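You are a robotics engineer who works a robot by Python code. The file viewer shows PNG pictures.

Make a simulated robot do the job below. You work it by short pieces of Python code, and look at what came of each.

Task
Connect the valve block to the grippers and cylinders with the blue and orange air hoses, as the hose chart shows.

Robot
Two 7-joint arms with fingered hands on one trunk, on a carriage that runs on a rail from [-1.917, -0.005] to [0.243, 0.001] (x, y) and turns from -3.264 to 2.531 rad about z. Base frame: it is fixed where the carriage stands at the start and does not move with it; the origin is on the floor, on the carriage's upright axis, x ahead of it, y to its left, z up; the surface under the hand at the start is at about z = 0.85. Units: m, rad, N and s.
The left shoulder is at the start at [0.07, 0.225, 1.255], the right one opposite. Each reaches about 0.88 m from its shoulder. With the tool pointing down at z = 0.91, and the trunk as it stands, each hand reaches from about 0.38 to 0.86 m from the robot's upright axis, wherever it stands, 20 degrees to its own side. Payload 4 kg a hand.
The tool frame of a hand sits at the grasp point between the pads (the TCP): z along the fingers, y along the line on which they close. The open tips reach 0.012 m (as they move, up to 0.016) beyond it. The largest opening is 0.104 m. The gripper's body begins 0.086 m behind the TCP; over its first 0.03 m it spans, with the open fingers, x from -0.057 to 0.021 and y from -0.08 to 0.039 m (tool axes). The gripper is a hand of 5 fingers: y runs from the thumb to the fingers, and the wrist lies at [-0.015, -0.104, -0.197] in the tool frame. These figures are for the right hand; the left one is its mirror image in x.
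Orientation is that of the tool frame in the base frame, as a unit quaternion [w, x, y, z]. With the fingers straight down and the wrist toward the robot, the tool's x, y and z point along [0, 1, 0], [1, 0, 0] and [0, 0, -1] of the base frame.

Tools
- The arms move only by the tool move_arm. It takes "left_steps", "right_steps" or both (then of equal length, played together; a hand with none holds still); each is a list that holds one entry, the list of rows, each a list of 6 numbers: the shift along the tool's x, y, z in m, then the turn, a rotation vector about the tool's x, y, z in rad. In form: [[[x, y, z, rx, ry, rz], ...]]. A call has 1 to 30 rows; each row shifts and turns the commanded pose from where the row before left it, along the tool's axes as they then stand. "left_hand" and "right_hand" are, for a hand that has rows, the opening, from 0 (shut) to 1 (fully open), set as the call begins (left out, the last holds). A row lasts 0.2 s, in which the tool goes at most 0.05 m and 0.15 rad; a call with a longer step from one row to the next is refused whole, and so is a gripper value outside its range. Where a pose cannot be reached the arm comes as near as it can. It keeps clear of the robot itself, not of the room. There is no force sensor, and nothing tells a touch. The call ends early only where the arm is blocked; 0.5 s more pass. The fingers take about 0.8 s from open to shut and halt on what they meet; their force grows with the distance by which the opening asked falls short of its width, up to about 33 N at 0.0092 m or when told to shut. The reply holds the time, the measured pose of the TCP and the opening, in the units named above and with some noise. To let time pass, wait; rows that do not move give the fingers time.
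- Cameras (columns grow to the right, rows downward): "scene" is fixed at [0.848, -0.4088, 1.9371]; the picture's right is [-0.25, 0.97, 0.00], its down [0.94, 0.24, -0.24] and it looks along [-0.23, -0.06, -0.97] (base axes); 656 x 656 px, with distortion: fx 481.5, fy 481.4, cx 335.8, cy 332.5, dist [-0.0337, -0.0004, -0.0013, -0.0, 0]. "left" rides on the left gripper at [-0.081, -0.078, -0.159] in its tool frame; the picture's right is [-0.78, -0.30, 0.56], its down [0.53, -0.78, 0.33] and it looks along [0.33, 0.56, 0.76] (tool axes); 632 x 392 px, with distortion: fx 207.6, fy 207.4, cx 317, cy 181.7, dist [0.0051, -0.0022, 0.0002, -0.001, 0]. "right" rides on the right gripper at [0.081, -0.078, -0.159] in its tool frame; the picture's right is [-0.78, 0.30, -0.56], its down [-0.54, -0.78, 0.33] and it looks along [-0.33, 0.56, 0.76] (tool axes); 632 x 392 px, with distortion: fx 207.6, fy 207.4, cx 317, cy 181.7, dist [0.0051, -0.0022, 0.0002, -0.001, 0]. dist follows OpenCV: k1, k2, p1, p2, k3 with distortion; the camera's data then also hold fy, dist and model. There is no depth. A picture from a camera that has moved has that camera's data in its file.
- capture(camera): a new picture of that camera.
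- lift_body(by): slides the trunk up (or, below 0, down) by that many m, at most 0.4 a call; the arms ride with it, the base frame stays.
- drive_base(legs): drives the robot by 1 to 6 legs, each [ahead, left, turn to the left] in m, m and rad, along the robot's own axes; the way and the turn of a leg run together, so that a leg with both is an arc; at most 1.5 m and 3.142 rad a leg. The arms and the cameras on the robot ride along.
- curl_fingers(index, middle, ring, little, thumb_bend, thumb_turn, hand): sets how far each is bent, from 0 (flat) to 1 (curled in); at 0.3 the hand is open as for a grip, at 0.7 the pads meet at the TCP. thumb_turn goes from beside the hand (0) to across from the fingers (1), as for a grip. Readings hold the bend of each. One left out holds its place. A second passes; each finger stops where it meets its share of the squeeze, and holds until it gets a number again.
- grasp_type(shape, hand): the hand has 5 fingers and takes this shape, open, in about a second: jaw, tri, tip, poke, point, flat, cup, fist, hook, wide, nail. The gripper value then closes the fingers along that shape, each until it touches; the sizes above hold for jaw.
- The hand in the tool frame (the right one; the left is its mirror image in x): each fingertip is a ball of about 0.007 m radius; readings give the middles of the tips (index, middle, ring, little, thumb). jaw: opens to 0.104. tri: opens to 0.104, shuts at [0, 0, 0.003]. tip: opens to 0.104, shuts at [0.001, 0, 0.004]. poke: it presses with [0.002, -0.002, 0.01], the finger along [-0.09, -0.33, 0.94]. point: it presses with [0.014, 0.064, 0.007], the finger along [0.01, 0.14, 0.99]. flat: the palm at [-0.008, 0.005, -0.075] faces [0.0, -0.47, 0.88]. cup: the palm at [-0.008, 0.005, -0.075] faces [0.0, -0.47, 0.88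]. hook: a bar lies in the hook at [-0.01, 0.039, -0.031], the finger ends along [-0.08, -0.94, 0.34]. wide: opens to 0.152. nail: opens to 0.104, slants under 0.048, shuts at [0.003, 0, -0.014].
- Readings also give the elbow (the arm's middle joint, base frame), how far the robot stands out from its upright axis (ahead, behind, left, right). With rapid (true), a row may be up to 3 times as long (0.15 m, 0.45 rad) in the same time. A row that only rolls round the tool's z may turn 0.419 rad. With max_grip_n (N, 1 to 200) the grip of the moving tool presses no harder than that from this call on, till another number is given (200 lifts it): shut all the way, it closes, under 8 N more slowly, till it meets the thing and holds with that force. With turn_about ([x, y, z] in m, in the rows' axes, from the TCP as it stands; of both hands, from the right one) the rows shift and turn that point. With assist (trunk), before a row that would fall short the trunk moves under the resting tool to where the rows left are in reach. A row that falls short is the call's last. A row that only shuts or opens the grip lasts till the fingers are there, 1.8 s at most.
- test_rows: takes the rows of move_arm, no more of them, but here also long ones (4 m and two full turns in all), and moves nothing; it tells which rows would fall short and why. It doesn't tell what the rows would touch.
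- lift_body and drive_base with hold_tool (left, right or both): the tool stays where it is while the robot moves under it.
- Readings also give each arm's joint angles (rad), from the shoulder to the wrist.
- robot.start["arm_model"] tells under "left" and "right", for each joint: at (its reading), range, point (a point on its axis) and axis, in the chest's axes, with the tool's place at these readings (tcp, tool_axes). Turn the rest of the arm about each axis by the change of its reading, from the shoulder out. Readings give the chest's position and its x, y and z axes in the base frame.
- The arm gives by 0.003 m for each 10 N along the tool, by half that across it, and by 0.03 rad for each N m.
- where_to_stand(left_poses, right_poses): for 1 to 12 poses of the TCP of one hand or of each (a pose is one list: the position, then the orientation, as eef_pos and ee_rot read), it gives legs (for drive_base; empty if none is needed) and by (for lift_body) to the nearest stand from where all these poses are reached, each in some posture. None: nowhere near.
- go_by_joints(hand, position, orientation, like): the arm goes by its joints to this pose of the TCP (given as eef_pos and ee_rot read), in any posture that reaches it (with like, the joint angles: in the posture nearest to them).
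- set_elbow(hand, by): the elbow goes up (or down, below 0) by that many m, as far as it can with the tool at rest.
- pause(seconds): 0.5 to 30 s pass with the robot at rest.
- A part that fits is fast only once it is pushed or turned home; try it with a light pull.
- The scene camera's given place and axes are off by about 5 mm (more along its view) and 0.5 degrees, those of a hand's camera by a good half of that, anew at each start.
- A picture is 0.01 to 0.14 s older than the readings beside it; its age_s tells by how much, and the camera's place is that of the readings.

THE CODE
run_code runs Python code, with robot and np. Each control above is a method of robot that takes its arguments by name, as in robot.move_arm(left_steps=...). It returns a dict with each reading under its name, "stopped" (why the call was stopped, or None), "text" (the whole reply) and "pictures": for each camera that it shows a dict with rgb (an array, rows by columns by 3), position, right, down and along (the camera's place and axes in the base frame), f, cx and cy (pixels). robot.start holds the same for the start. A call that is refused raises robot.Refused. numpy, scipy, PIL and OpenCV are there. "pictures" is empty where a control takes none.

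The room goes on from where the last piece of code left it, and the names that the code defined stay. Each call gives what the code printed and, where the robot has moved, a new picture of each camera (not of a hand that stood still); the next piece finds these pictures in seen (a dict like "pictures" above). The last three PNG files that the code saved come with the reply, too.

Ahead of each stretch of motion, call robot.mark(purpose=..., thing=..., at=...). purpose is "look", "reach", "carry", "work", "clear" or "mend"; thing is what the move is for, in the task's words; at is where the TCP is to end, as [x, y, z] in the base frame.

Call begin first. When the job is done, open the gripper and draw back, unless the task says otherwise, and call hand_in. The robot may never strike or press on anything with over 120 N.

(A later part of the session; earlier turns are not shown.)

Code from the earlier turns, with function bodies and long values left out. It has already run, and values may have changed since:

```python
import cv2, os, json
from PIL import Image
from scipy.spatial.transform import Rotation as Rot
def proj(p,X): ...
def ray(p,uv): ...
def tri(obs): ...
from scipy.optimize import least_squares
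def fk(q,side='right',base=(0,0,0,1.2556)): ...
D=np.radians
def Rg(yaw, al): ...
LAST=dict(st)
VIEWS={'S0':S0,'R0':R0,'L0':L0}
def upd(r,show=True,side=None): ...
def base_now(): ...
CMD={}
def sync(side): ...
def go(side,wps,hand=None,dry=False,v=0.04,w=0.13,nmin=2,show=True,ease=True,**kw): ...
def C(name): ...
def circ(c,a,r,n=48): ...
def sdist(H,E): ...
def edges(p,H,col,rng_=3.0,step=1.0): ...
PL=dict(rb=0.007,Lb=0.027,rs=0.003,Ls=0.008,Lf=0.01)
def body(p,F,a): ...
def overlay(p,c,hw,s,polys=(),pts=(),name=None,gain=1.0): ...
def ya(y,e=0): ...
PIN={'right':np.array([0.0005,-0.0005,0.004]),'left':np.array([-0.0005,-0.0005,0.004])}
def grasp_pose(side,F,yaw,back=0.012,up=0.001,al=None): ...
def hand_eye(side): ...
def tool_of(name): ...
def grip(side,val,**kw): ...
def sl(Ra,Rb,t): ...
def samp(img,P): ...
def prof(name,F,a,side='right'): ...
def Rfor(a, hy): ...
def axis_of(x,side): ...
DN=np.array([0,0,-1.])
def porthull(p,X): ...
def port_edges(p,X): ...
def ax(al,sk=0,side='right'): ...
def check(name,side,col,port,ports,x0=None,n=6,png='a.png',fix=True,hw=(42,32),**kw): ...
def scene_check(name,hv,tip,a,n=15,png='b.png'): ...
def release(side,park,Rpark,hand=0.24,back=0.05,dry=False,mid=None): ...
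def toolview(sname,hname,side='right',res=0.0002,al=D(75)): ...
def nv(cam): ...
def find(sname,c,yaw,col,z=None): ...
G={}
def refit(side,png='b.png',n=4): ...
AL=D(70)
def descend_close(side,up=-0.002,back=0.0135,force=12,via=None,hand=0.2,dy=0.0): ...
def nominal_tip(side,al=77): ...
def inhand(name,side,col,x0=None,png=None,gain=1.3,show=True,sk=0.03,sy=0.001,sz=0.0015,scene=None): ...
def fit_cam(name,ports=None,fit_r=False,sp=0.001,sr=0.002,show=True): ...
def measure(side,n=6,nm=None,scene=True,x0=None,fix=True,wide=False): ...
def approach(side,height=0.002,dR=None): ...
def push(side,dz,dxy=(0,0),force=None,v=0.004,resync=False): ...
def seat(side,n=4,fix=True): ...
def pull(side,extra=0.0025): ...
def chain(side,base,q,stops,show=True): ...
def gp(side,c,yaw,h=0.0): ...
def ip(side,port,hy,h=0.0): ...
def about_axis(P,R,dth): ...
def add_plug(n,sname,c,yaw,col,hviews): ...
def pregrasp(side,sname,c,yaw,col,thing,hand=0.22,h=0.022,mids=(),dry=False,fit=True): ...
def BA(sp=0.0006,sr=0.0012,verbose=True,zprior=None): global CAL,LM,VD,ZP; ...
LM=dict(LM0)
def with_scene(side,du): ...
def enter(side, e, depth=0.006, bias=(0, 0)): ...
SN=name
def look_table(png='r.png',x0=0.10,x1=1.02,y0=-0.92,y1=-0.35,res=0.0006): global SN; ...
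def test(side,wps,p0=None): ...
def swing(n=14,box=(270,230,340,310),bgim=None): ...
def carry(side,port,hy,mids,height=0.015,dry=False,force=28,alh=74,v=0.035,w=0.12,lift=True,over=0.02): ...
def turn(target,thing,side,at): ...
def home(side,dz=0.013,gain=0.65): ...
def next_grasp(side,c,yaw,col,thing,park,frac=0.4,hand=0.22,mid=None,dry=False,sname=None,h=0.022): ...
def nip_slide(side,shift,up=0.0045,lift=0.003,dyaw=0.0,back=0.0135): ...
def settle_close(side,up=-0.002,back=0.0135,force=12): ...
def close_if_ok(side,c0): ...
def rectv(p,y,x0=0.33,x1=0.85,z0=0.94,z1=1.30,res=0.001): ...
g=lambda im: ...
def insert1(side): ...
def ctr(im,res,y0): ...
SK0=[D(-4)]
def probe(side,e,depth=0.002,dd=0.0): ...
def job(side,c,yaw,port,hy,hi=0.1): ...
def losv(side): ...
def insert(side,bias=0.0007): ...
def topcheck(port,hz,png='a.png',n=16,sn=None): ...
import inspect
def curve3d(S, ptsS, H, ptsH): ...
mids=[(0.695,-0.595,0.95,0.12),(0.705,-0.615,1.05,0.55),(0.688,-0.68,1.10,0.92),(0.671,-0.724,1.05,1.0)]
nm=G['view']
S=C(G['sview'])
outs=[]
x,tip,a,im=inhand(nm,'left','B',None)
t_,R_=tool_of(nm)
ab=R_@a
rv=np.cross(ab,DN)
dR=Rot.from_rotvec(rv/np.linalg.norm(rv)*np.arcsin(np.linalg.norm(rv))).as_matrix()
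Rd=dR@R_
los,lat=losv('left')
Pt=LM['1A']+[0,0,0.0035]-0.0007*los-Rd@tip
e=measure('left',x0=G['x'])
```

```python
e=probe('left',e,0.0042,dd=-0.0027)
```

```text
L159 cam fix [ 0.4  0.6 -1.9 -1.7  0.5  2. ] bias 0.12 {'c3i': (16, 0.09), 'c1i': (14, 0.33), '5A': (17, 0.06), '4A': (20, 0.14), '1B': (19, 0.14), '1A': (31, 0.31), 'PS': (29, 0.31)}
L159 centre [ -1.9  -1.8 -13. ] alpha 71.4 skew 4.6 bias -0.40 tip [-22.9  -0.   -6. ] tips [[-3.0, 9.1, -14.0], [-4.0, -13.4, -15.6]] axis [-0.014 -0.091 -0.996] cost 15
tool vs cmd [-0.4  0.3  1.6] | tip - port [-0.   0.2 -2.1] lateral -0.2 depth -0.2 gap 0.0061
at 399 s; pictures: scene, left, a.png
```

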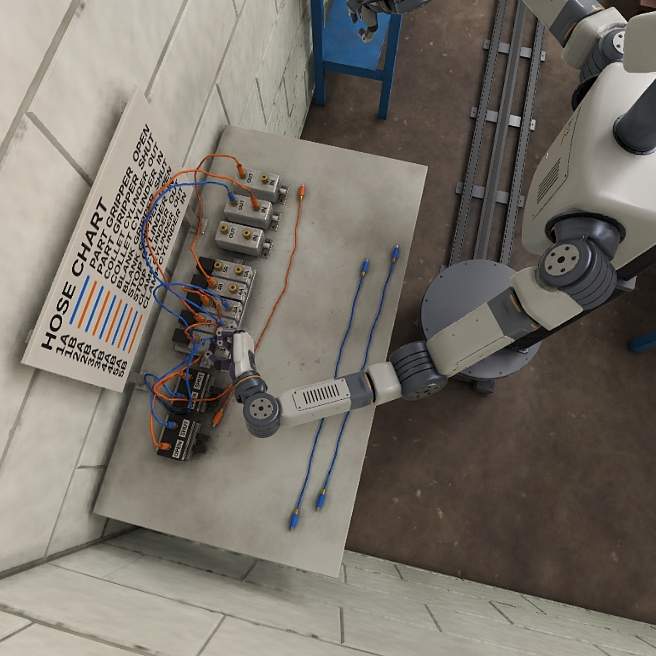

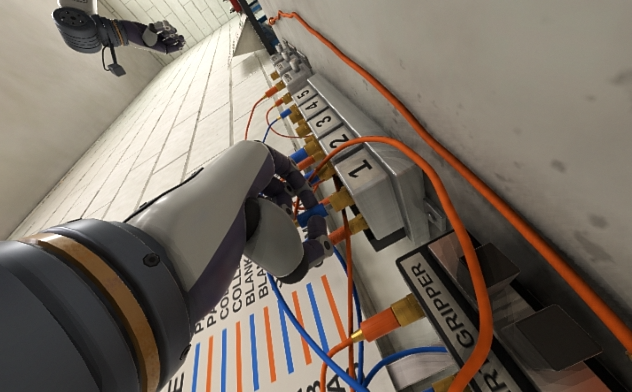

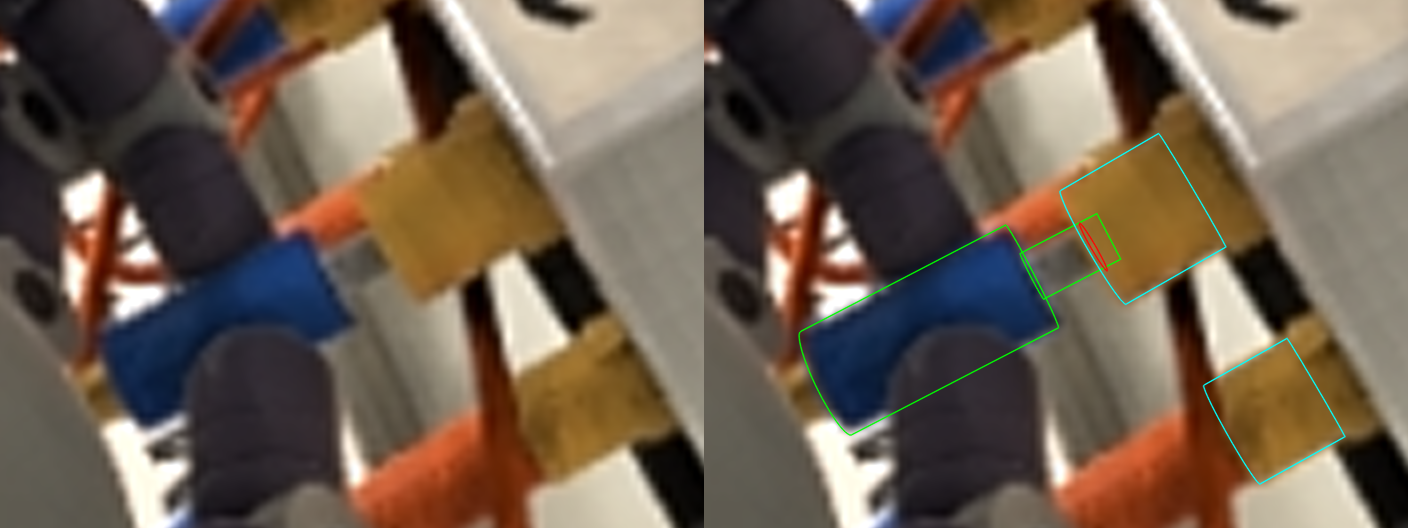

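```python
def press(side,d,depth=0.0148,sweep=0.0):
    P_,Rc=CMD[side]; th=-Rc[:,1].copy(); th[2]=0; d=np.r_[d,0]
    wp=[P_+d*0.7+[0,0,-0.0025],P_+d+th*sweep*0.25+[0,0,-0.006],P_+d+th*sweep*0.6+[0,0,-0.69*depth],P_+d+th*sweep+[0,0,-depth]]
    rows=[]; pp=P_
    for w in wp: rows.append([float(v) for v in Rc.T@(w-pp)]+[0.,0.,0.]); pp=w
    r=upd(robot.move_arm(**{side+'_steps':[rows],side+'_hand':0.0},max_grip_n=33),show=False); CMD[side]=(pp,Rc)
    if r.get('stopped'): print(r['text'])
    xa,ia=seat(side)
    if xa[0]>0.0012: print('not yet home'); Image.fromarray(ia).save('a.png'); return False
    ok,ib=pull(side,extra=0.0035); Image.fromarray(np.hstack([ia,ib])).save('a.png'); print('holds' if ok else 'CAME UP'); return ok
ok=press('left',(0.0003,-0.0011),0.0158,0.0015); SK0[0]=0
```

```text
L160 gap at port mm 0.9, side 0.3, lean -4.2 deg tool vs cmd [-1.7  1.   9. ] gap 0.0049
L161 gap at port mm 1.0, side 0.0, lean -2.8 deg tool vs cmd [-0.6  0.1 -2.1] gap 0.0048
holds
at 401 s; pictures: scene, left, a.png
```

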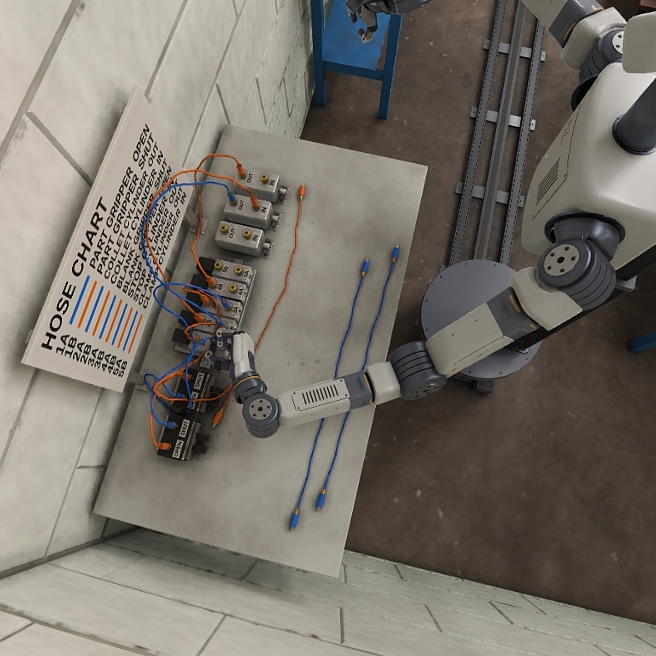

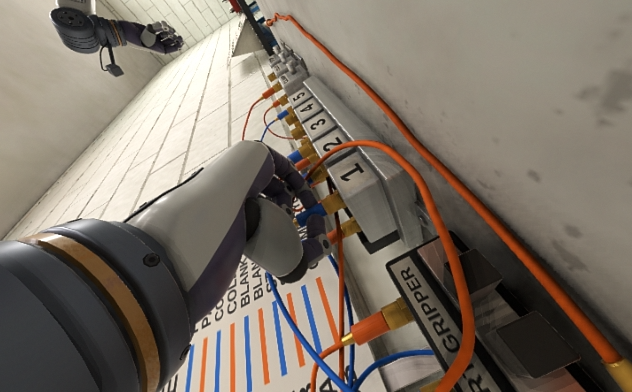

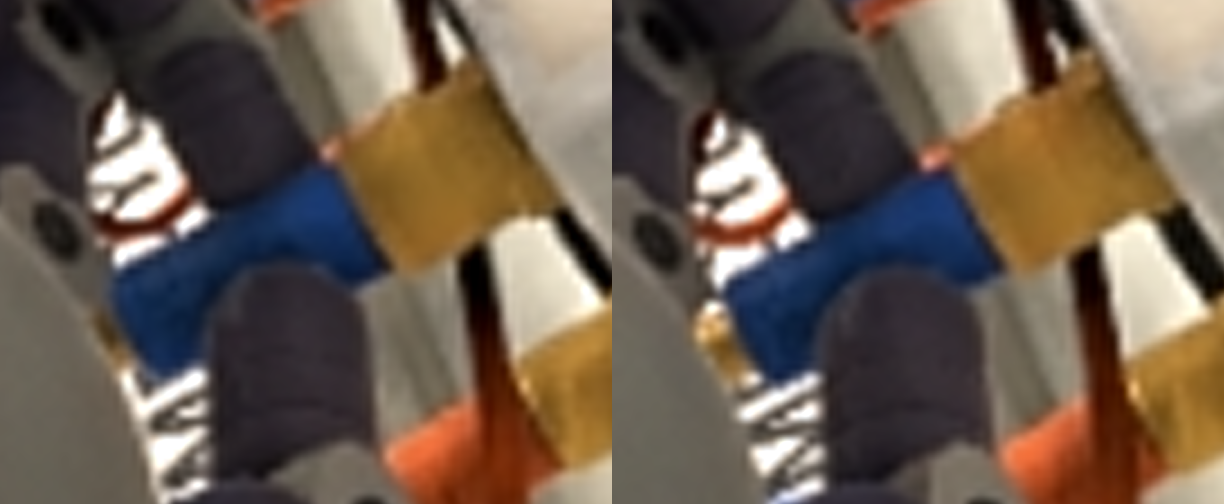

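```python
for k in (149,150,151,159,160,161,142,143,144):
    t_,R_=tool_of('L%d'%k); p=C('L%d'%k); print(k,t_.round(4),(p['tips'][[0,4]]*1e3).round(1).tolist())
def gapfit(name,port,col,show=True):
    p=C(name); X=LM[port]; x=np.zeros(3)
    u=np.cross(DN,X-p['position']); u/=np.linalg.norm(u)
    f=lambda x:body(p,X+[0,0,x[0]]+u*x[1],(DN+u*x[2])/np.linalg.norm(DN+u*x[2]))
    for i in range(4):
        E,O=edges(p,f(x),col,rng_=4 if i<2 else 2.0,step=0.7)
        if len(E)<8: print('no plug seen'); break
        x=least_squares(lambda x:np.r_[(sdist(f(x),E)+0.4)/0.35,x[1]/0.0005,x[2]/0.05],x,x_scale=[1e-3,1e-3,.05],loss='cauchy').x
    if show: print(name,port,'gap mm %.1f side %.1f lean %.1f'%(x[0]*1e3,x[1]*1e3,np.degrees(x[2])),len(E))
    c=proj(p,X+[0,0,0.008]); s=np.linalg.norm(proj(p,X+[0,0,0.03])-proj(p,X)); hw=int(s*0.9)+4
    return x,cv2.resize(overlay(p,c,(hw,hw),max(2,int(450/(2*hw))),[],gain=1.5),(450,450))
o=[gapfit('L161','PS','O')[1],gapfit('L161','1B','O')[1],gapfit('L159','1B','O')[1]]
o2=[gapfit('L144','PO','B')[1],gapfit('L144','PS','O')[1],gapfit('L161','1A','B')[1]]
Image.fromarray(np.vstack([np.hstack(o),np.hstack(o2)])).save('a.png')
```

```text
149 [ 0.5857 -0.7261  0.9404] [[-4.1, 9.1, -13.6], [-3.8, -13.3, -15.8]]
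150 [ 0.5862 -0.7272  0.9313] [[-4.1, 9.1, -13.6], [-1.7, -10.5, -14.7]]
151 [ 0.5865 -0.7276  0.9329] [[-4.1, 9.1, -13.6], [-3.9, -12.5, -16.0]]
159 [ 0.6679 -0.7252  0.9395] [[-3.0, 9.1, -14.0], [-4.0, -13.4, -15.6]]
160 [ 0.6683 -0.7259  0.9311] [[-3.3, 8.9, -13.0], [-2.1, -10.6, -16.2]]
161 [ 0.6685 -0.7262  0.9325] [[-3.3, 8.9, -13.0], [-3.2, -11.5, -15.7]]
142 [ 0.7587 -0.7652  0.9284] [[-2.1, 8.9, -13.2], [-1.5, -11.1, -16.1]]
143 [ 0.7585 -0.7652  0.9295] [[-2.1, 8.9, -13.2], [-1.4, -11.1, -14.8]]
144 [ 0.7584 -0.765   0.9301] [[-2.1, 8.9, -13.2], [-1.4, -11.1, -14.8]]
L161 PS gap mm 1.6 side -0.1 lean 0.8 164
L161 1B gap mm 1.1 side -0.2 lean 0.4 53
L159 1B gap mm -1.9 side 0.2 lean 2.4 80
L144 PO gap mm 0.8 side 0.1 lean 1.2 55
L144 PS gap mm 1.1 side 0.0 lean 0.1 98
L161 1A gap mm 1.1 side 0.2 lean -2.3 90
at 401 s; pictures: a.png
```

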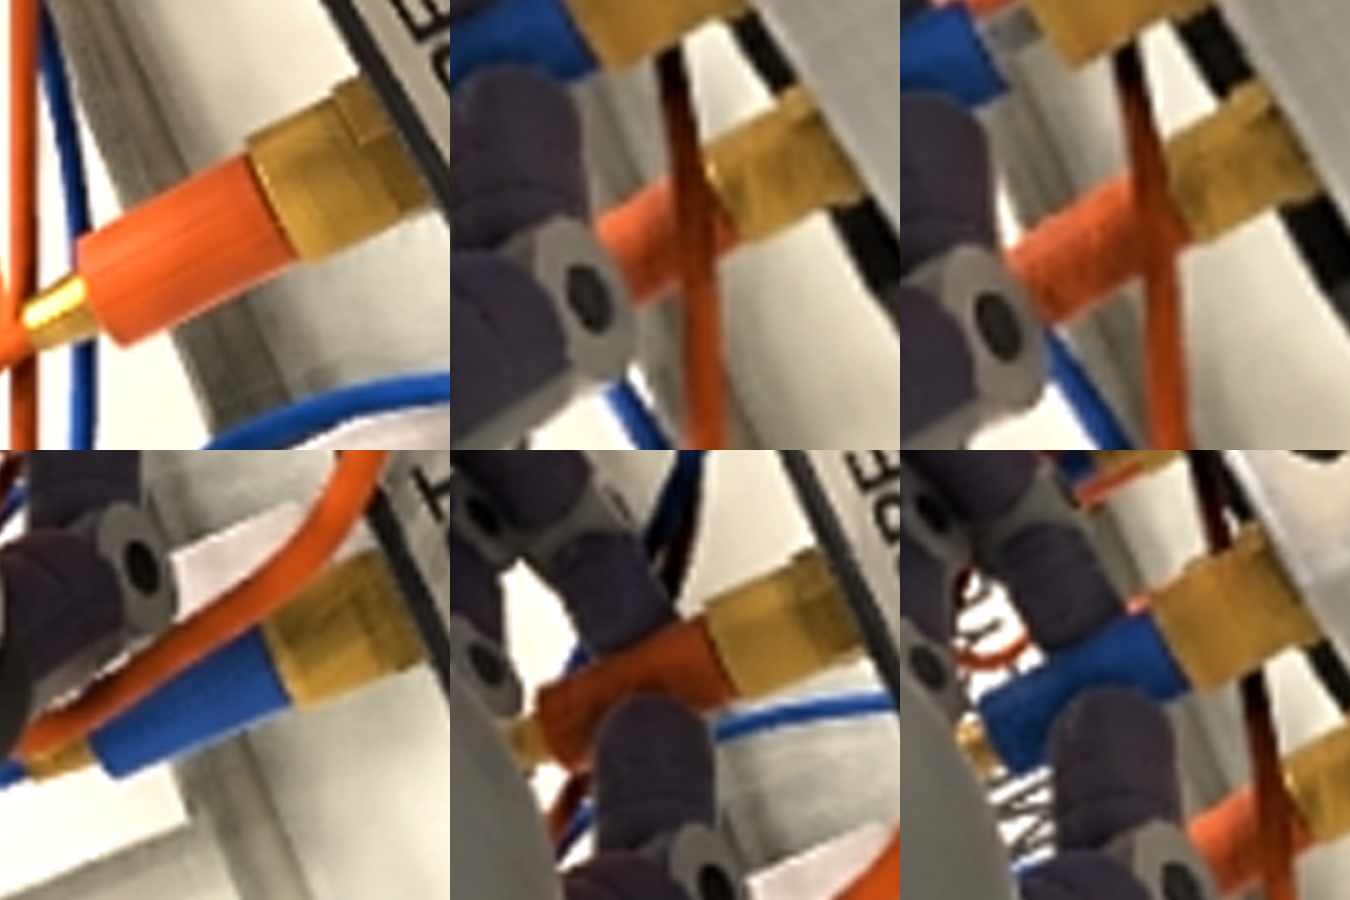

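```python
b=base_now(); qL=np.array(LAST['left_joint angles']); qR=np.array(LAST['right_joint angles']); print(b,qR.round(2))
def seq(side,base,q,items):
    p,R,_,_=fk(q,side,base); stops=[]
    for it in items:
        if it[0]=='g':
            Pg=gp(side,it[1],it[2]); stops.append(('g%.2f'%it[1][0],[((p+Pg[0])/2*[1,1,0]+[0,0.04,1.02],sl(R,Pg[1],0.5)),(Pg[0]+[0,0,0.06],Pg[1]),Pg])); p,R=Pg
        else:
            I=ip(side,it[1],it[2],-0.01); stops.append((it[1],[((p+I[0])/2*[1,1,0]+[0,0.03,1.12],sl(R,I[1],0.6)),(I[0]+[0,0,0.08],I[1]),I])); p,R=I
    return chain(side,base,q,stops)
for h in (-1.63,-1.4,-1.2):
    bb=(b[0],b[1],h,b[3]); print('left Y',h)
    seq('left',bb,qL,[('g',(0.235,-0.64),187),('i','5B',-72),('g',(0.395,-0.44),178),('i','4A',-75),('g',(0.344,-0.376),178),('i','5A',-75)])
for h in (-0.45,-0.7):
    bb=(b[0],b[1],h,b[3]); print('right Y',h)
    seq('right',bb,qR,[('g',(0.78,-0.46),25),('i','c1o',-98),('g',(0.80,-0.53),25),('i','c3i',-90),('g',(0.68,-0.59),0),('i','c1i',-95)])
```

```text
(0.2392, -0.0, np.float64(-1.6303331745501501), 1.1854) [ 1.54  0.81 -1.28  1.89  0.85 -1.9   1.72]
left Y -1.63
  g0.23  [ 0.6  0.1 -0.5  1.6  0.1 -1.3  0.8] margin 0.28 err 0.000 elbow [ 0.46 -0.28  0.91] min z 0.91 20
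  5B     [ 0.8  0.8 -0.9  1.4  0.3 -0.2 -0.6] margin 0.40 err 0.000 elbow [ 0.68 -0.28  1.03] min z 0.91 21
  g0.40  [ 0.1  0.9 -0.5  2.3  0.5 -1.1  1.1] margin 0.06 err 0.000 elbow [ 0.72 -0.14  0.98] min z 0.98 17
  4A     [ 0.7  1.  -0.9  1.6  0.5 -0.2 -0.8] margin 0.03 err 0.000 elbow [ 0.73 -0.23  1.04] min z 0.99 21
  g0.34  [ 0.   0.8 -0.6  2.5  0.3 -1.3  1.2] margin 0.01 err 0.065 elbow [ 0.7  -0.12  0.95] min z 0.95 17
  5A     [ 0.7  1.  -1.   1.6  0.1 -0.2 -0.4] margin 0.01 err 0.064 elbow [ 0.72 -0.25  1.04] min z 0.95 21
left Y -1.4
  g0.23  [ 0.8 -0.1 -0.8  1.3  0.3 -1.2  0.9] margin 0.28 err 0.000 elbow [ 0.48 -0.27  0.95] min z 0.92 20
  5B     [ 1.1  0.5 -1.3  1.2  0.4 -0.1 -0.6] margin 0.38 err 0.000 elbow [ 0.66 -0.28  1.05] min z 0.96 21
  g0.40  [ 0.5  0.7 -0.9  2.2  0.6 -1.2  1. ] margin 0.23 err 0.000 elbow [ 0.71 -0.13  0.96] min z 0.96 17
  4A     [ 1.   0.7 -1.3  1.4  0.7 -0.1 -0.9] margin 0.21 err 0.000 elbow [ 0.72 -0.23  1.05] min z 0.97 21
  g0.34  [ 0.3  0.6 -0.9  2.3  0.3 -1.3  1.1] margin 0.04 err 0.000 elbow [ 0.67 -0.1   0.92] min z 0.92 17
  5A     [ 1.   0.6 -1.2  1.4  0.3 -0.2 -0.6] margin 0.04 err 0.000 elbow [ 0.7  -0.24  1.04] min z 0.93 21
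left Y -1.2
  g0.23  [ 1.  -0.2 -1.1  1.   0.5 -1.   1. ] margin 0.16 err 0.000 elbow [ 0.49 -0.27  1.  ] min z 0.92 24
  5B     [ 1.2  0.2 -1.5  0.9  0.5  0.  -0.5] margin 0.22 err 0.000 elbow [ 0.63 -0.27  1.08] min z 1.02 21
  g0.40  [ 0.7  0.5 -1.   2.   0.6 -1.2  0.9] margin 0.39 err 0.000 elbow [ 0.69 -0.11  0.95] min z 0.95 17
  4A     [ 1.3  0.4 -1.6  1.1  1.   0.1 -1. ] margin 0.37 err 0.000 elbow [ 0.69 -0.23  1.09] min z 0.96 21
  g0.34  [ 0.4  0.4 -1.   2.2  0.4 -1.3  0.9] margin 0.19 err 0.000 elbow [ 0.64 -0.07  0.9 ] min z 0.90 17
  5A     [ 1.2  0.3 -1.4  1.2  0.6 -0.1 -0.7] margin 0.20 err 0.000 elbow [ 0.67 -0.23  1.06] min z 0.91 21
right Y -0.45
  g0.78  [ 1.2  0.6 -1.5  1.5  0.6 -1.2  1.9] margin 0.16 err 0.000 elbow [ 0.37 -0.51  1.08] min z 1.08 8
  c1o    [ 1.3  1.6 -1.9  1.9 -0.4 -0.9  0.7] margin 0.35 err 0.000 elbow [ 0.06 -0.54  1.18] min z 1.09 22
  g0.80  [ 1.1  0.6 -1.3  1.3  0.6 -1.1  1.6] margin 0.45 err 0.000 elbow [ 0.37 -0.5   1.06] min z 1.06 16
  c3i    [ 1.9  2.4 -2.3  2.1 -0.6 -0.3  0.4] margin 0.11 err 0.000 elbow [-0.09 -0.37  1.09] min z 1.07 23
  g0.68  [ 1.2  0.9 -1.5  1.6  0.6 -1.3  2.2] margin 0.10 err 0.000 elbow [ 0.3  -0.55  1.1 ] min z 1.10 18
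  c1i    [ 1.2  1.6 -1.9  2.  -0.4 -1.   0.7] margin 0.28 err 0.000 elbow [ 0.05 -0.54  1.18] min z 1.11 21
right Y -0.7
  g0.78  [ 1.3  0.2 -1.6  1.2  0.6 -1.1  1.8] margin 0.14 err 0.000 elbow [ 0.36 -0.47  1.08] min z 1.08 12
  c1o    [ 1.2  1.2 -1.7  1.7 -0.3 -0.9  0.6] margin 0.48 err 0.000 elbow [ 0.04 -0.54  1.14] min z 1.10 22
  g0.80  [ 1.1  0.1 -1.2  0.9  0.5 -1.   1.4] margin 0.52 err 0.000 elbow [ 0.37 -0.44  1.05] min z 1.05 16
  c3i    [ 1.3  1.7 -2.   2.  -0.7 -0.7  0.9] margin 0.23 err 0.000 elbow [-0.09 -0.46  1.19] min z 1.06 23
  g0.68  [ 1.1  0.4 -1.3  1.3  0.4 -1.3  1.9] margin 0.23 err 0.000 elbow [ 0.28 -0.5   1.05] min z 1.05 18
  c1i    [ 1.2  1.3 -1.7  1.9 -0.3 -1.   0.6] margin 0.34 err 0.000 elbow [ 0.03 -0.53  1.14] min z 1.06 21
at 401 s; pictures: none, as the robot has not moved
```

```python
for z in (1.255,):
    bb=(b[0],b[1],-1.63,z); print('left',z)
    q=seq('left',bb,qL,[('g',(0.235,-0.64),187),('i','5B',-72)])
    bb=(b[0],b[1],-1.25,z); seq('left',bb,q,[('g',(0.395,-0.44),178),('i','4A',-75),('g',(0.344,-0.376),178),('i','5A',-75)])
    bb=(b[0],b[1],-0.6,z); print('right')
    seq('right',bb,qR,[('g',(0.78,-0.46),25),('i','c1o',-98),('g',(0.80,-0.53),25),('i','c3i',-90),('g',(0.68,-0.59),0),('i','c1i',-95)])
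look_table(y0=-0.95)
```

```text
left 1.255
  g0.23  [ 0.5  0.  -0.4  1.4  0.1 -1.1  0.8] margin 0.26 err 0.000 elbow [ 0.45 -0.25  0.96] min z 0.95 20
  5B     [ 0.7  0.7 -0.9  1.3  0.1 -0.1 -0.6] margin 0.46 err 0.000 elbow [ 0.66 -0.28  1.06] min z 0.96 21
  g0.40  [ 0.4  0.4 -0.8  1.9  0.5 -1.1  0.7] margin 0.36 err 0.000 elbow [ 0.64 -0.07  0.97] min z 0.97 16
  4A     [ 1.1  0.4 -1.5  1.   0.8  0.1 -0.9] margin 0.35 err 0.000 elbow [ 0.67 -0.23  1.11] min z 0.97 21
  g0.34  [ 0.1  0.3 -0.7  2.1  0.3 -1.2  0.6] margin 0.22 err 0.000 elbow [ 0.57 -0.01  0.93] min z 0.93 17
  5A     [ 1.   0.3 -1.3  1.1  0.5  0.  -0.8] margin 0.19 err 0.000 elbow [ 0.65 -0.23  1.08] min z 0.93 21
right
  g0.78  [ 1.1  0.3 -1.5  1.2  0.5 -1.   1.8] margin 0.15 err 0.000 elbow [ 0.36 -0.47  1.11] min z 1.11 11
  c1o    [ 1.1  1.3 -1.7  1.7 -0.5 -0.9  0.8] margin 0.45 err 0.000 elbow [ 0.08 -0.55  1.19] min z 1.12 22
  g0.80  [ 1.   0.2 -1.1  0.9  0.4 -0.9  1.4] margin 0.56 err 0.000 elbow [ 0.37 -0.44  1.08] min z 1.08 16
  c3i    [ 0.9  1.7 -1.9  1.9 -1.  -0.9  1.2] margin 0.19 err 0.000 elbow [-0.03 -0.5   1.26] min z 1.09 23
  g0.68  [ 0.9  0.5 -1.1  1.3  0.3 -1.2  1.9] margin 0.25 err 0.000 elbow [ 0.28 -0.49  1.07] min z 1.07 18
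  c1i    [ 0.9  1.3 -1.7  1.8 -0.5 -1.   0.8] margin 0.31 err 0.000 elbow [ 0.06 -0.54  1.19] min z 1.08 21
at 401 s; pictures: r.png
```

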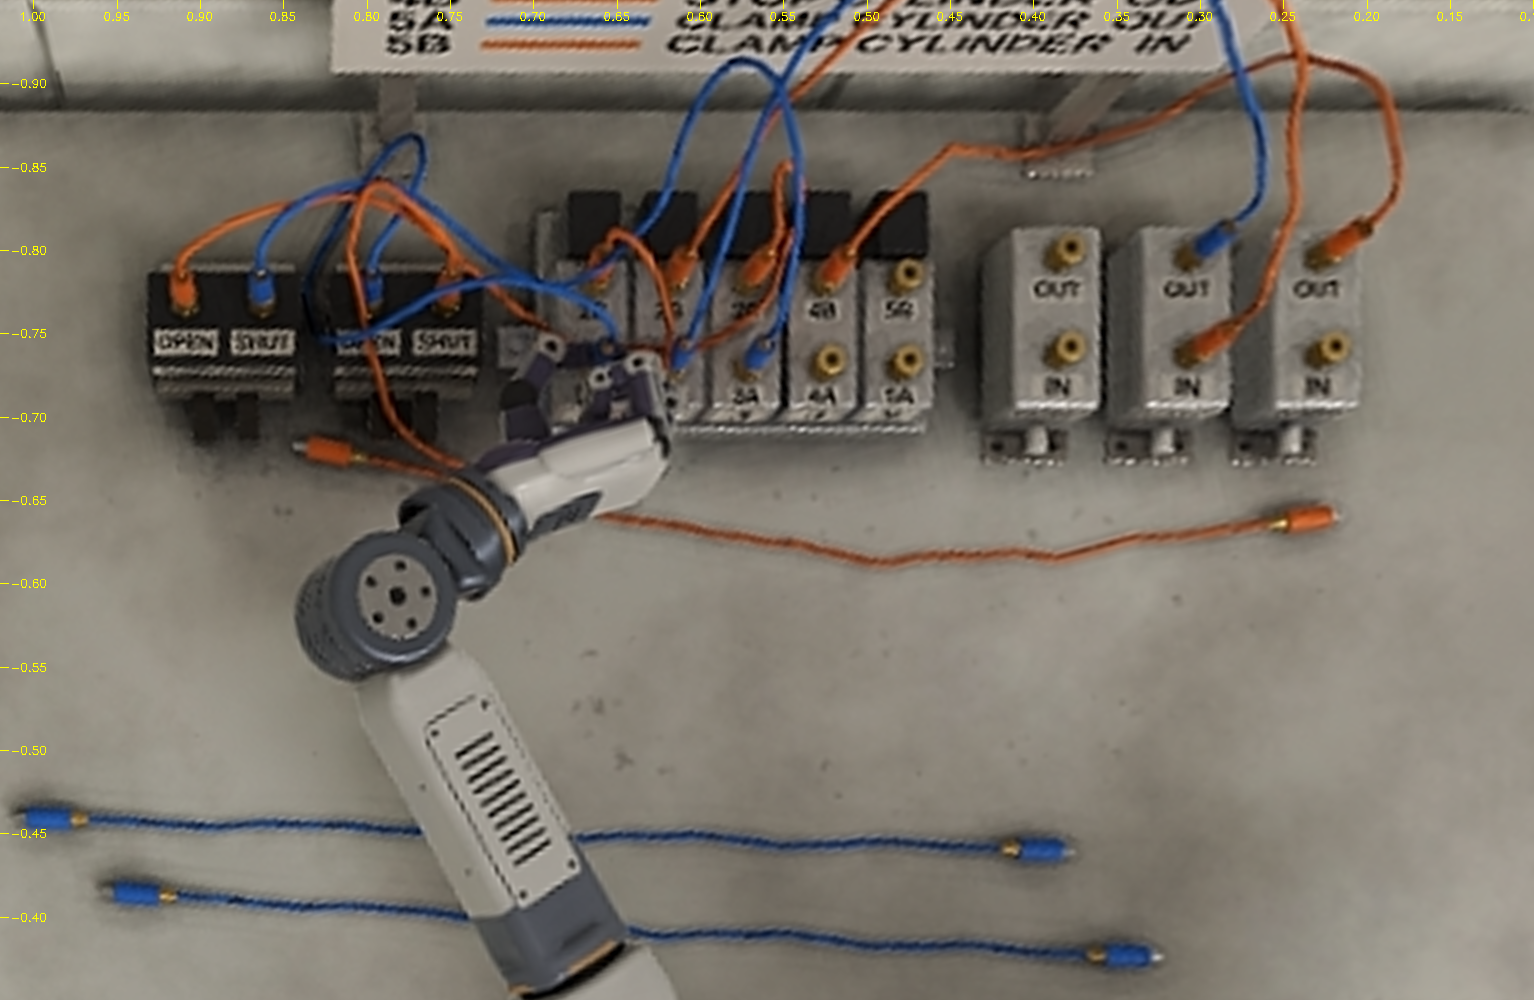

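```python
X=np.array([0.25,-0.665,0.865]); best=[]
for k,v in VIEWS.items():
    if v['cam']=='scene': continue
    p=C(k); d=X-p['position']; zc=d@p['along']
    if zc<0.05: continue
    u=proj(p,X)
    if 30<u[0]<600 and 30<u[1]<360: best.append((round(np.linalg.norm(d),3),k,u.round().tolist(),p['position'].round(3).tolist()))
best.sort(); 
for x in best[:40]: print(x)
```

```text
(np.float64(0.093), 'L105', [375.0, 59.0], [0.318, -0.608, 0.896])
(np.float64(0.095), 'L106', [379.0, 55.0], [0.319, -0.609, 0.899])
(np.float64(0.096), 'L104', [397.0, 48.0], [0.317, -0.609, 0.905])
(np.float64(0.098), 'L103', [411.0, 45.0], [0.317, -0.608, 0.909])
(np.float64(0.189), 'L127', [332.0, 76.0], [0.402, -0.557, 0.894])
(np.float64(0.19), 'L126', [341.0, 69.0], [0.403, -0.558, 0.902])
(np.float64(0.19), 'L128', [333.0, 75.0], [0.403, -0.557, 0.896])
(np.float64(0.191), 'L125', [347.0, 65.0], [0.403, -0.559, 0.908])
(np.float64(0.194), 'L124', [362.0, 60.0], [0.402, -0.557, 0.92])
(np.float64(0.222), 'L108', [204.0, 233.0], [0.128, -0.564, 1.021])
(np.float64(0.237), 'L107', [224.0, 241.0], [0.13, -0.566, 1.045])
(np.float64(0.267), 'L101', [262.0, 123.0], [0.206, -0.454, 1.021])
(np.float64(0.273), 'L116', [333.0, 89.0], [0.298, -0.447, 1.022])
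(np.float64(0.274), 'L115', [337.0, 93.0], [0.297, -0.449, 1.028])
(np.float64(0.286), 'L11', [264.0, 138.0], [0.195, -0.449, 1.044])
(np.float64(0.31), 'L114', [327.0, 90.0], [0.298, -0.416, 1.043])
(np.float64(0.313), 'L130', [318.0, 70.0], [0.428, -0.46, 1.021])
(np.float64(0.32), 'L123', [243.0, 102.0], [0.18, -0.395, 1.022])
(np.float64(0.327), 'L129', [315.0, 85.0], [0.433, -0.461, 1.044])
(np.float64(0.328), 'L122', [247.0, 118.0], [0.178, -0.398, 1.041])
(np.float64(0.337), 'L146', [532.0, 33.0], [0.492, -0.489, 1.02])
(np.float64(0.35), 'L145', [509.0, 54.0], [0.495, -0.488, 1.043])
(np.float64(0.41), 'L10', [317.0, 188.0], [0.217, -0.451, 1.213])
(np.float64(0.542), 'L158', [278.0, 35.0], [0.782, -0.572, 0.91])
(np.float64(0.544), 'L159', [276.0, 37.0], [0.784, -0.57, 0.904])
(np.float64(0.544), 'L160', [273.0, 39.0], [0.785, -0.571, 0.895])
(np.float64(0.544), 'L161', [274.0, 39.0], [0.785, -0.571, 0.898])
(np.float64(0.559), 'R0', [278.0, 333.0], [0.283, -0.407, 1.36])
(np.float64(0.64), 'R145', [434.0, 315.0], [0.692, -0.387, 1.236])
(np.float64(0.764), 'R14', [258.0, 78.0], [0.959, -0.481, 1.083])
at 401 s; pictures: none, as the robot has not moved
```

```python
ims=[]
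for k,hw,s in (('L108',(60,45),5),('L127',(60,45),5),('L116',(60,45),5),('L101',(60,45),5)):
    p=C(k); c=proj(p,np.array([0.25,-0.68,0.868])); print(k,c)
    lines=[(proj(p,np.array([[0.22,y,0.853],[0.29,y,0.853]])),(0,255,255)) for y in (-0.67,)]+[(proj(p,circ(np.array([0.254,-0.677,0.875]),np.array([0,1.,0]),0.006)),(255,0,255))]
    ims.append(overlay(p,c,hw,s,lines,gain=1.3))
Image.fromarray(np.vstack([np.hstack(ims[:2]),np.hstack(ims[2:])])).save('a.png')
p=C('L108'); Image.fromarray(p['rgb']).resize((1264,784),Image.LANCZOS).save('b.png'); print(tool_of('L108'),p['q'])
```

```text
L108 [202.20995379 217.68557798]
L127 [333.08461107  92.33345187]
L116 [327.9949312   80.50537418]
L101 [259.07877532 113.82919241]
(array([ 0.14932515, -0.64596952,  0.84295456]), array([[ 9.40698655e-01, -2.76546068e-03, -3.39232064e-01],
       [-3.18911016e-03, -9.99994676e-01, -6.91401888e-04],
       [-3.39228345e-01,  1.73224925e-03, -9.40702466e-01]])) [ 1.011  0.199 -1.206  1.337  0.525 -1.072  1.265]
at 401 s; pictures: a.png, b.png
```

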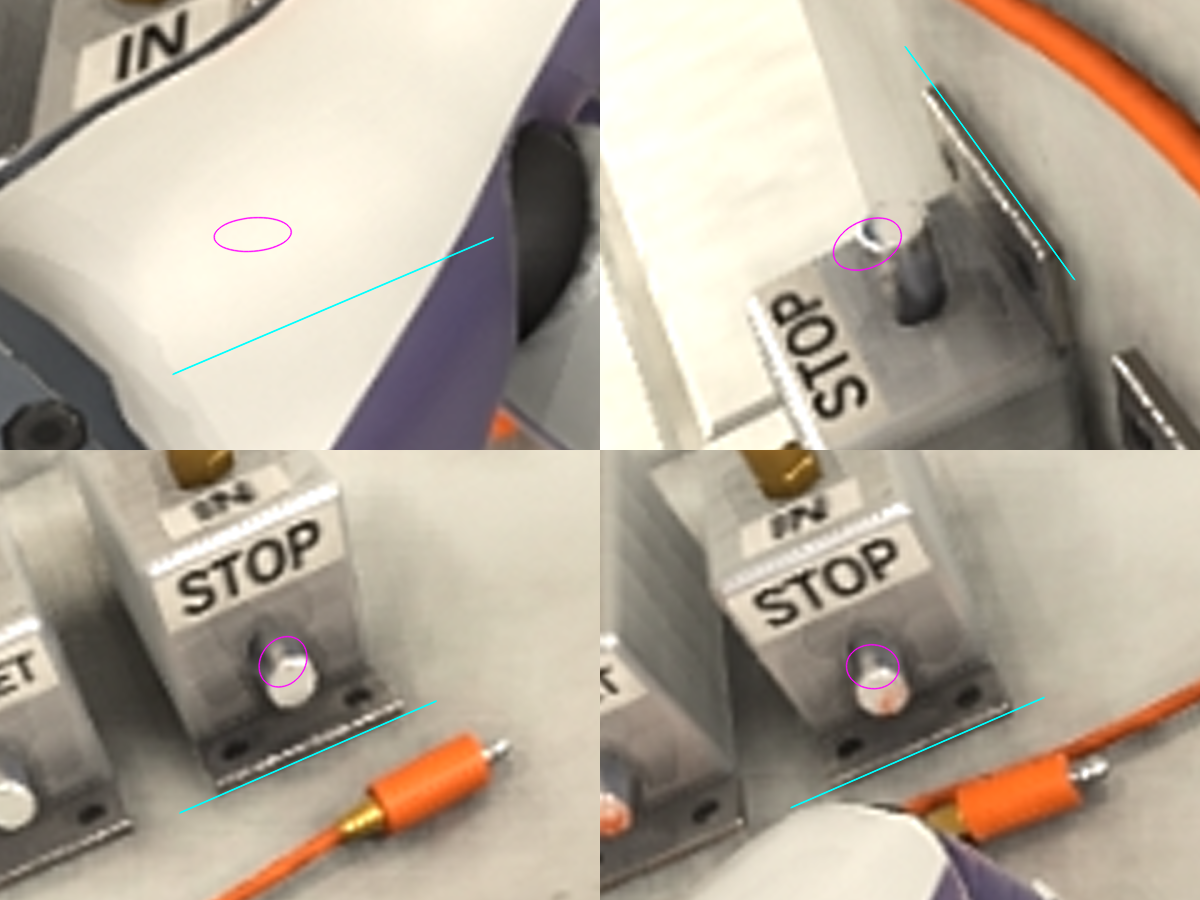

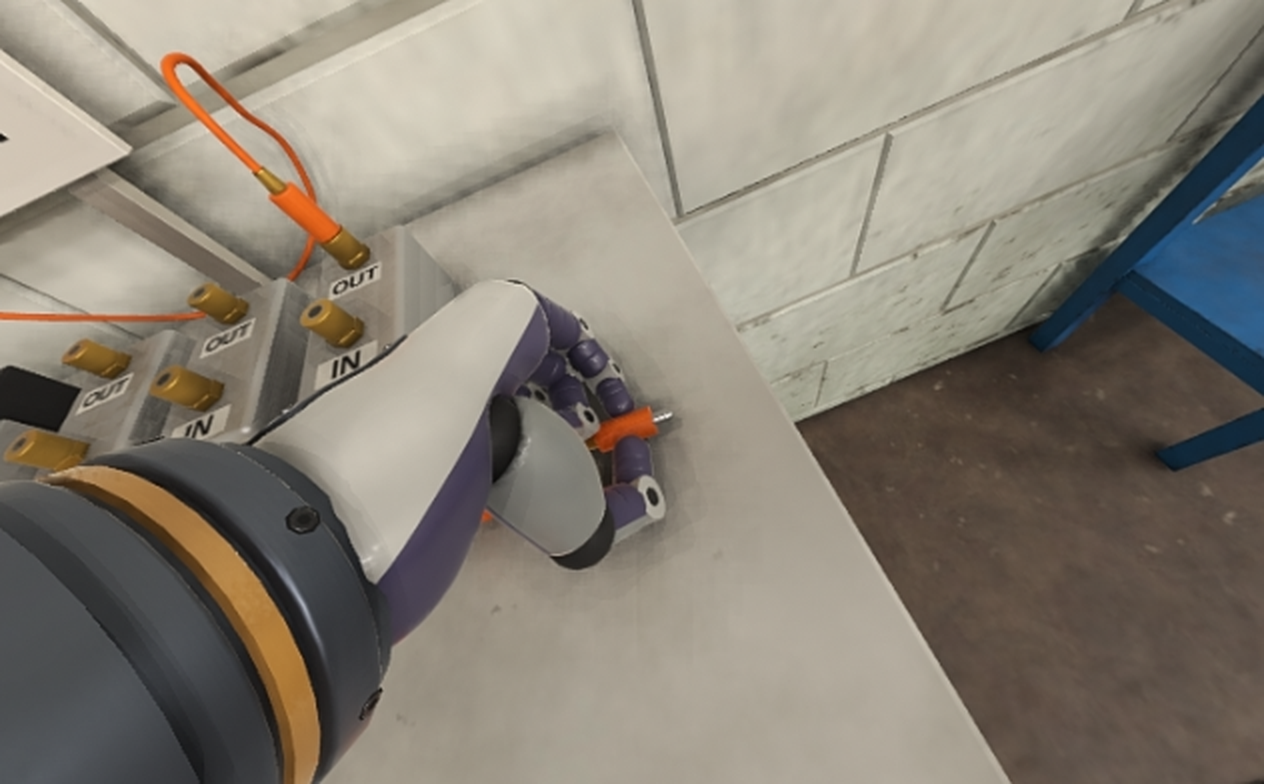

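```python
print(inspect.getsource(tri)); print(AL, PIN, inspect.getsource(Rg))
def T(obs): 
    A=np.zeros((3,3)); bb=np.zeros(3)
    for k,uv in obs:
        p=C(k); d=ray(p,uv); M=np.eye(3)-np.outer(d,d); A+=M; bb+=M@p['position']
    return np.linalg.solve(A,bb).round(4)
z=lambda c,x,y:(c[0]+(x-300)/5,c[1]+(y-225)/5)
c116=(328.0,80.5); c101=(259.08,113.83); c127=(333.08,92.33)
print('rod',T([('L116',z(c116,293,235)),('L101',z(c101,284,242)),('L127',z(c127,293,222))]))
print('top edge -x',T([('L116',z(c116,338,42)),('L101',z(c101,308,58)),('L127',z(c127,152,297))]))
print('foot -x',T([('L116',z(c116,402,253)),('L101',z(c101,412,255)),('L127',z(c127,330,88))]))
print('foot +x',T([('L116',z(c116,217,335)),('L127',z(c127,443,255))]))
print(find(SN,(0.235,-0.64),D(187),'O'))
```

```text
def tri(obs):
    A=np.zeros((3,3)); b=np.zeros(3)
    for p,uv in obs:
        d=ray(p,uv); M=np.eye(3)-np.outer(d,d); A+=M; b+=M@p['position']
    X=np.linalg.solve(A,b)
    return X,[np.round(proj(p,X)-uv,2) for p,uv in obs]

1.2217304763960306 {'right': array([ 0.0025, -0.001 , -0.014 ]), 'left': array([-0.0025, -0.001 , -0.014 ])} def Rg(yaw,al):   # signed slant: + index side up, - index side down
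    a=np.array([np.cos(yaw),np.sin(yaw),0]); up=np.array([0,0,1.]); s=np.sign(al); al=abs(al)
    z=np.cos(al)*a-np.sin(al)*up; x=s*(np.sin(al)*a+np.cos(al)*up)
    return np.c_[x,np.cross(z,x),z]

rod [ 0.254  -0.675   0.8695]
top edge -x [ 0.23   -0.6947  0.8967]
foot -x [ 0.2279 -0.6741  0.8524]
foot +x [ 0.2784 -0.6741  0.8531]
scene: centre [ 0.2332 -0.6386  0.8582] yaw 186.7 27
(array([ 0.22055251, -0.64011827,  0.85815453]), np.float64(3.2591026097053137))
at 401 s; pictures: none, as the robot has not moved
```

```python
F,yw=find(SN,(0.235,-0.64),D(187),'O')
Rn=Rg(D(180),-D(86)); cpt=F-0.011*ya(yw); Pn=cpt+[0,0,0.0045]-Rn@PIN['left']
park=np.array([0.62,-0.60,0.985]); Rp=sl(CMD['left'][1],Rn,0.3)
robot.mark(purpose='clear',thing='plug in 1A',at=(park+[0,0,0.07]).tolist())
release('left',park,Rp,hand=0.2)
r=upd(robot.lift_body(by=0.07),show=False); sync('left'); sync('right'); print(r.get('stopped'),base_now(),LAST['left_eef_pos'],LAST['right_eef_pos'])
wp=[(np.array([0.40,-0.58,1.0]),sl(Rp,Rn,0.75)),(Pn+[0.01,0.015,0.07],Rn),(Pn+[0,0.004,0.03],Rn)]
go('left',wp,dry=True)
```

```text
scene: centre [ 0.2332 -0.6386  0.8582] yaw 186.7 27
left t 404.1 [0.6218, -0.5999, 0.9843] elbow [0.6299, -0.1623, 0.8961] q [ 0.18  0.51  0.48  1.88  1.23 -1.21 -1.64]
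None (0.2407, 0.0003, np.float64(-1.6303331745501501), 1.2537) [0.6228, -0.6005, 1.0517] [-0.0549, -0.5742, 1.1493]
16 rows
sim q [ 0.61  0.05 -0.62  1.44  0.04 -1.37  0.7 ] margin 0.36 err 0.0000 min elbow z 0.951
every row is in reach
left fingertips at the last pose, as now bent (base frame): [[0.231, -0.654, 0.896], [0.244, -0.632, 0.928], [0.261, -0.629, 0.935], [0.273, -0.628, 0.941], [0.23, -0.618, 0.897]]
at 406 s; pictures: scene, right, left
```

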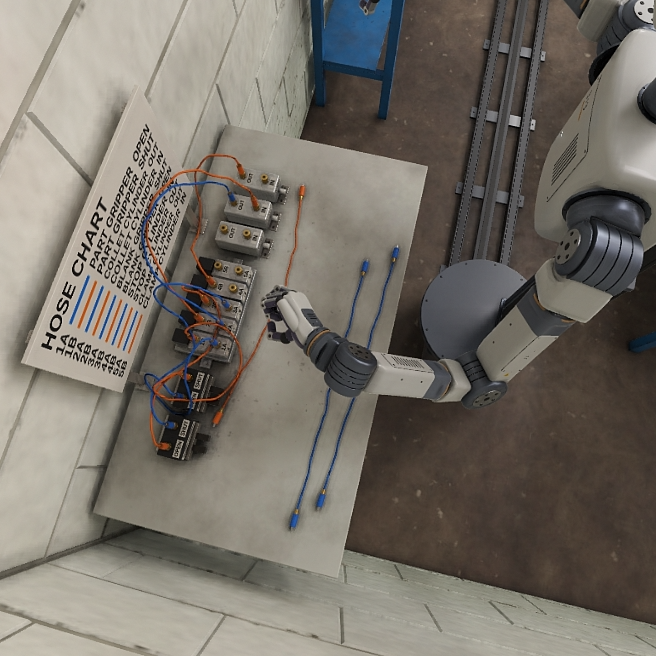

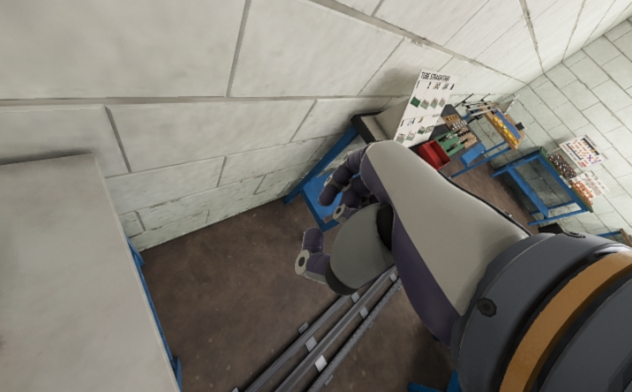

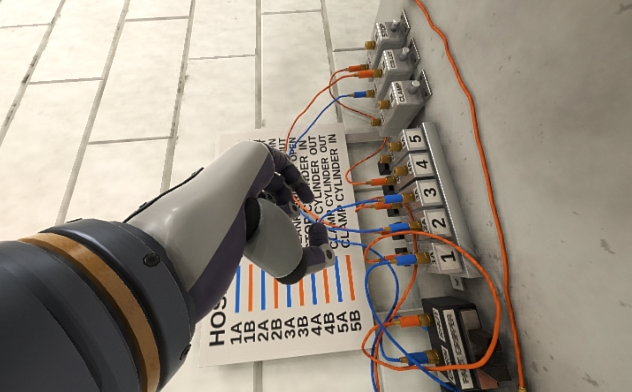

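```python
G.update(F=F+[0,0.002,0],yaw=yw,col='O')
robot.mark(purpose='reach',thing='orange plug for 5B',at=Pn.round(3).tolist())
go('left',wp,hand=0.19); refit('left')
```

```text
left t 409.1 pos [ 0.2315 -0.6366  0.8795] err mm [-1.5 -0.8  1. ] rot err [0.0021 0.0022 0.0019] gap 0.0207 elbow [0.4815, -0.3106, 1.0039] q [0.69, 0.14, -0.76, 1.44, 0.15, -1.36, 0.83]
tool [ 0.2313 -0.635   0.8807] vs cmd mm [-1.7  0.8  2.2] rot [ 0.0013 -0.0002  0.0011] tips [[0.2293, -0.6519, 0.896], [0.2287, -0.6174, 0.8954]]
F [ 0.2244 -0.6388  0.8582] yaw 187.2 centre in tool [ 7.3  2.2 22.1]
at 409 s; pictures: scene, left, b.png
```

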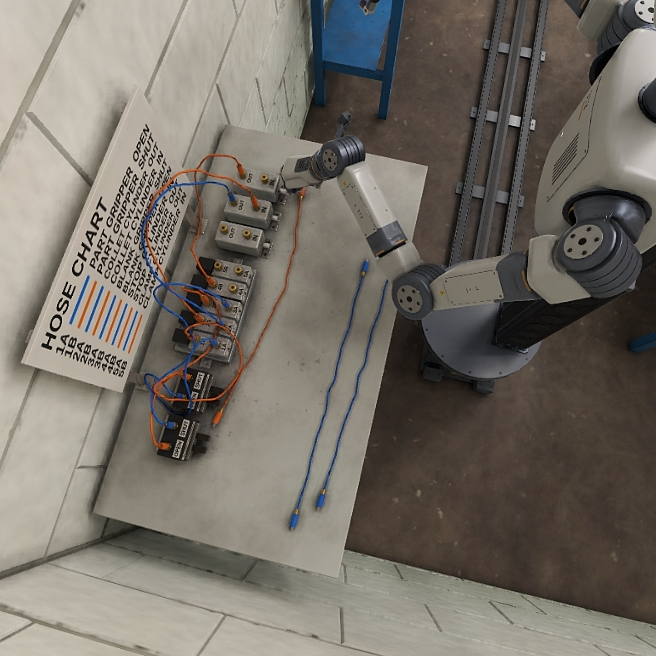

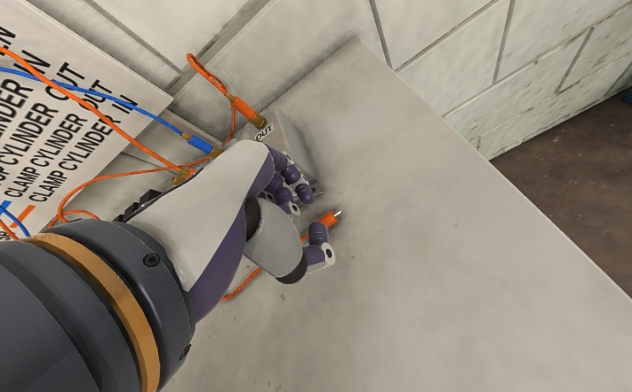

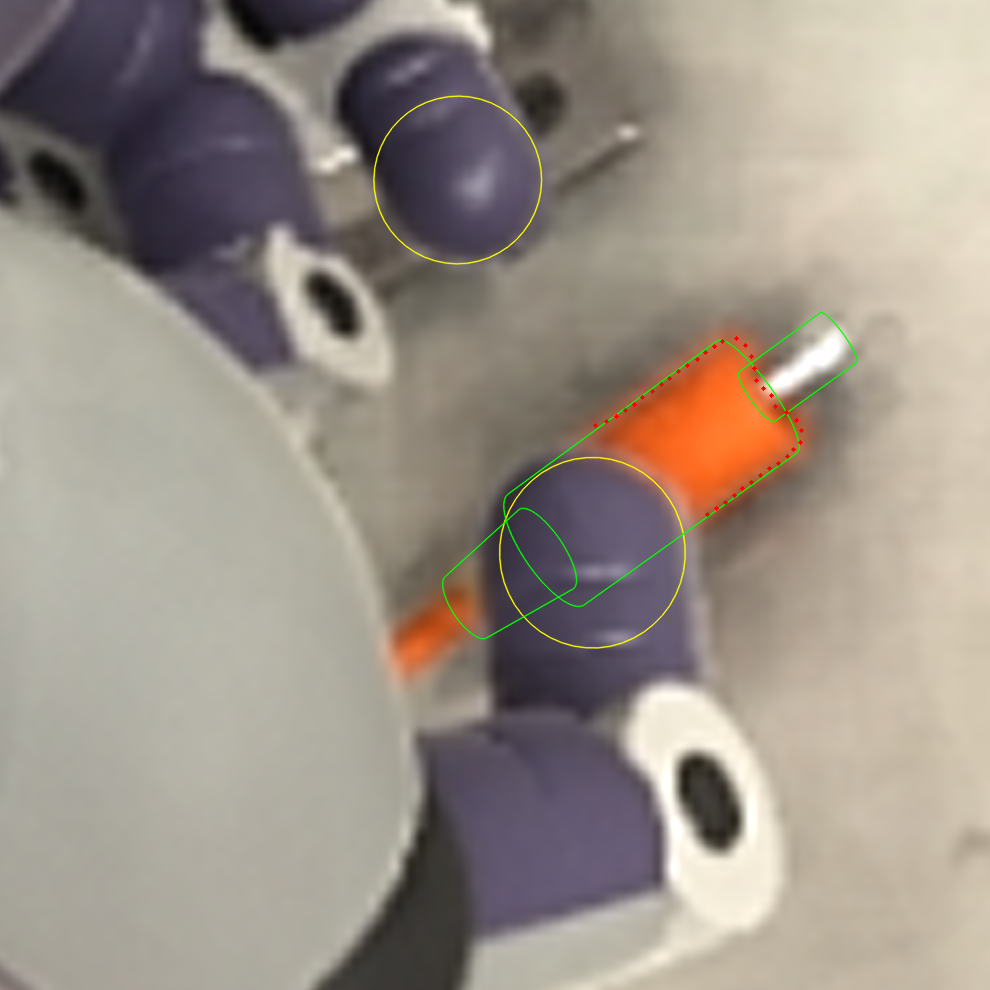

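```python
side='left'; CMD[side]=tool_of(G['view']); F,yw=G['F'],G['yaw']
cpt=F-0.0095*ya(yw); Pn=cpt+[0,0.0008,0.0045]-Rn@PIN['left']
r=go(side,[(Pn+[0,0,0.012],Rn),(Pn,Rn)],v=0.012)
if not r.get('stopped') and abs(LAST['left_eef_pos'][2]-Pn[2])<0.0035:
    grip(side,0.0,max_grip_n=8)
    if LAST['left_finger_gap']>0.0045:
        s=np.array([0.002,0.028,0]); c2=cpt+s; y2=D(181); G['yaw']=y2; G['F']=c2+0.0095*ya(y2)
        P2,R2=grasp_pose(side,G['F'],y2,back=0.0095,up=0.0045)
        robot.mark(purpose='reach',thing='orange plug for 5B, drawn clear of the STOP cylinder',at=P2.round(3).tolist())
        f=lambda k,kr,dz:(cpt+k*s+[0,0,0.0045+dz]-sl(Rn,R2,kr)@PIN['left'],sl(Rn,R2,kr))
        go(side,[f(0.35,0.1,0.002),f(0.8,0.6,0.002),f(1,1,-0.0005)],v=0.014)
refit(side)
```

```text
left t 410.3 pos [ 0.2363 -0.6386  0.8512] err mm [ 1.  -0.8  2.7] rot err [-0.0079  0.0002  0.0023] gap 0.0198 elbow [0.4848, -0.3044, 0.994] q [0.67, 0.15, -0.79, 1.38, 0.14, -1.28, 0.84]
t 411.8 gap 0.0074 tips [[-0.0039, 0.0087, -0.0136], [-0.0032, -0.013, -0.0152]] pos [0.2362, -0.6385, 0.8512]
left t 413.2 pos [ 0.2345 -0.611   0.8535] err mm [ 1.1 -0.3  5.4] rot err [-0.0094  0.0068 -0.0016] gap 0.001 elbow [0.5126, -0.2629, 0.97] q [0.51, 0.23, -0.67, 1.56, 0.26, -1.12, 0.89]
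tool [ 0.233  -0.6108  0.8523] vs cmd mm [-0.4 -0.1  4.2] rot [-0.0094  0.0035  0.0003] tips [[0.2342, -0.6134, 0.8702], [0.2361, -0.6009, 0.869]]
F [ 0.2243 -0.6167  0.8582] yaw 182.1 centre in tool [ 1.7  5.6 -6.8]
at 413 s; pictures: scene, left, b.png
```

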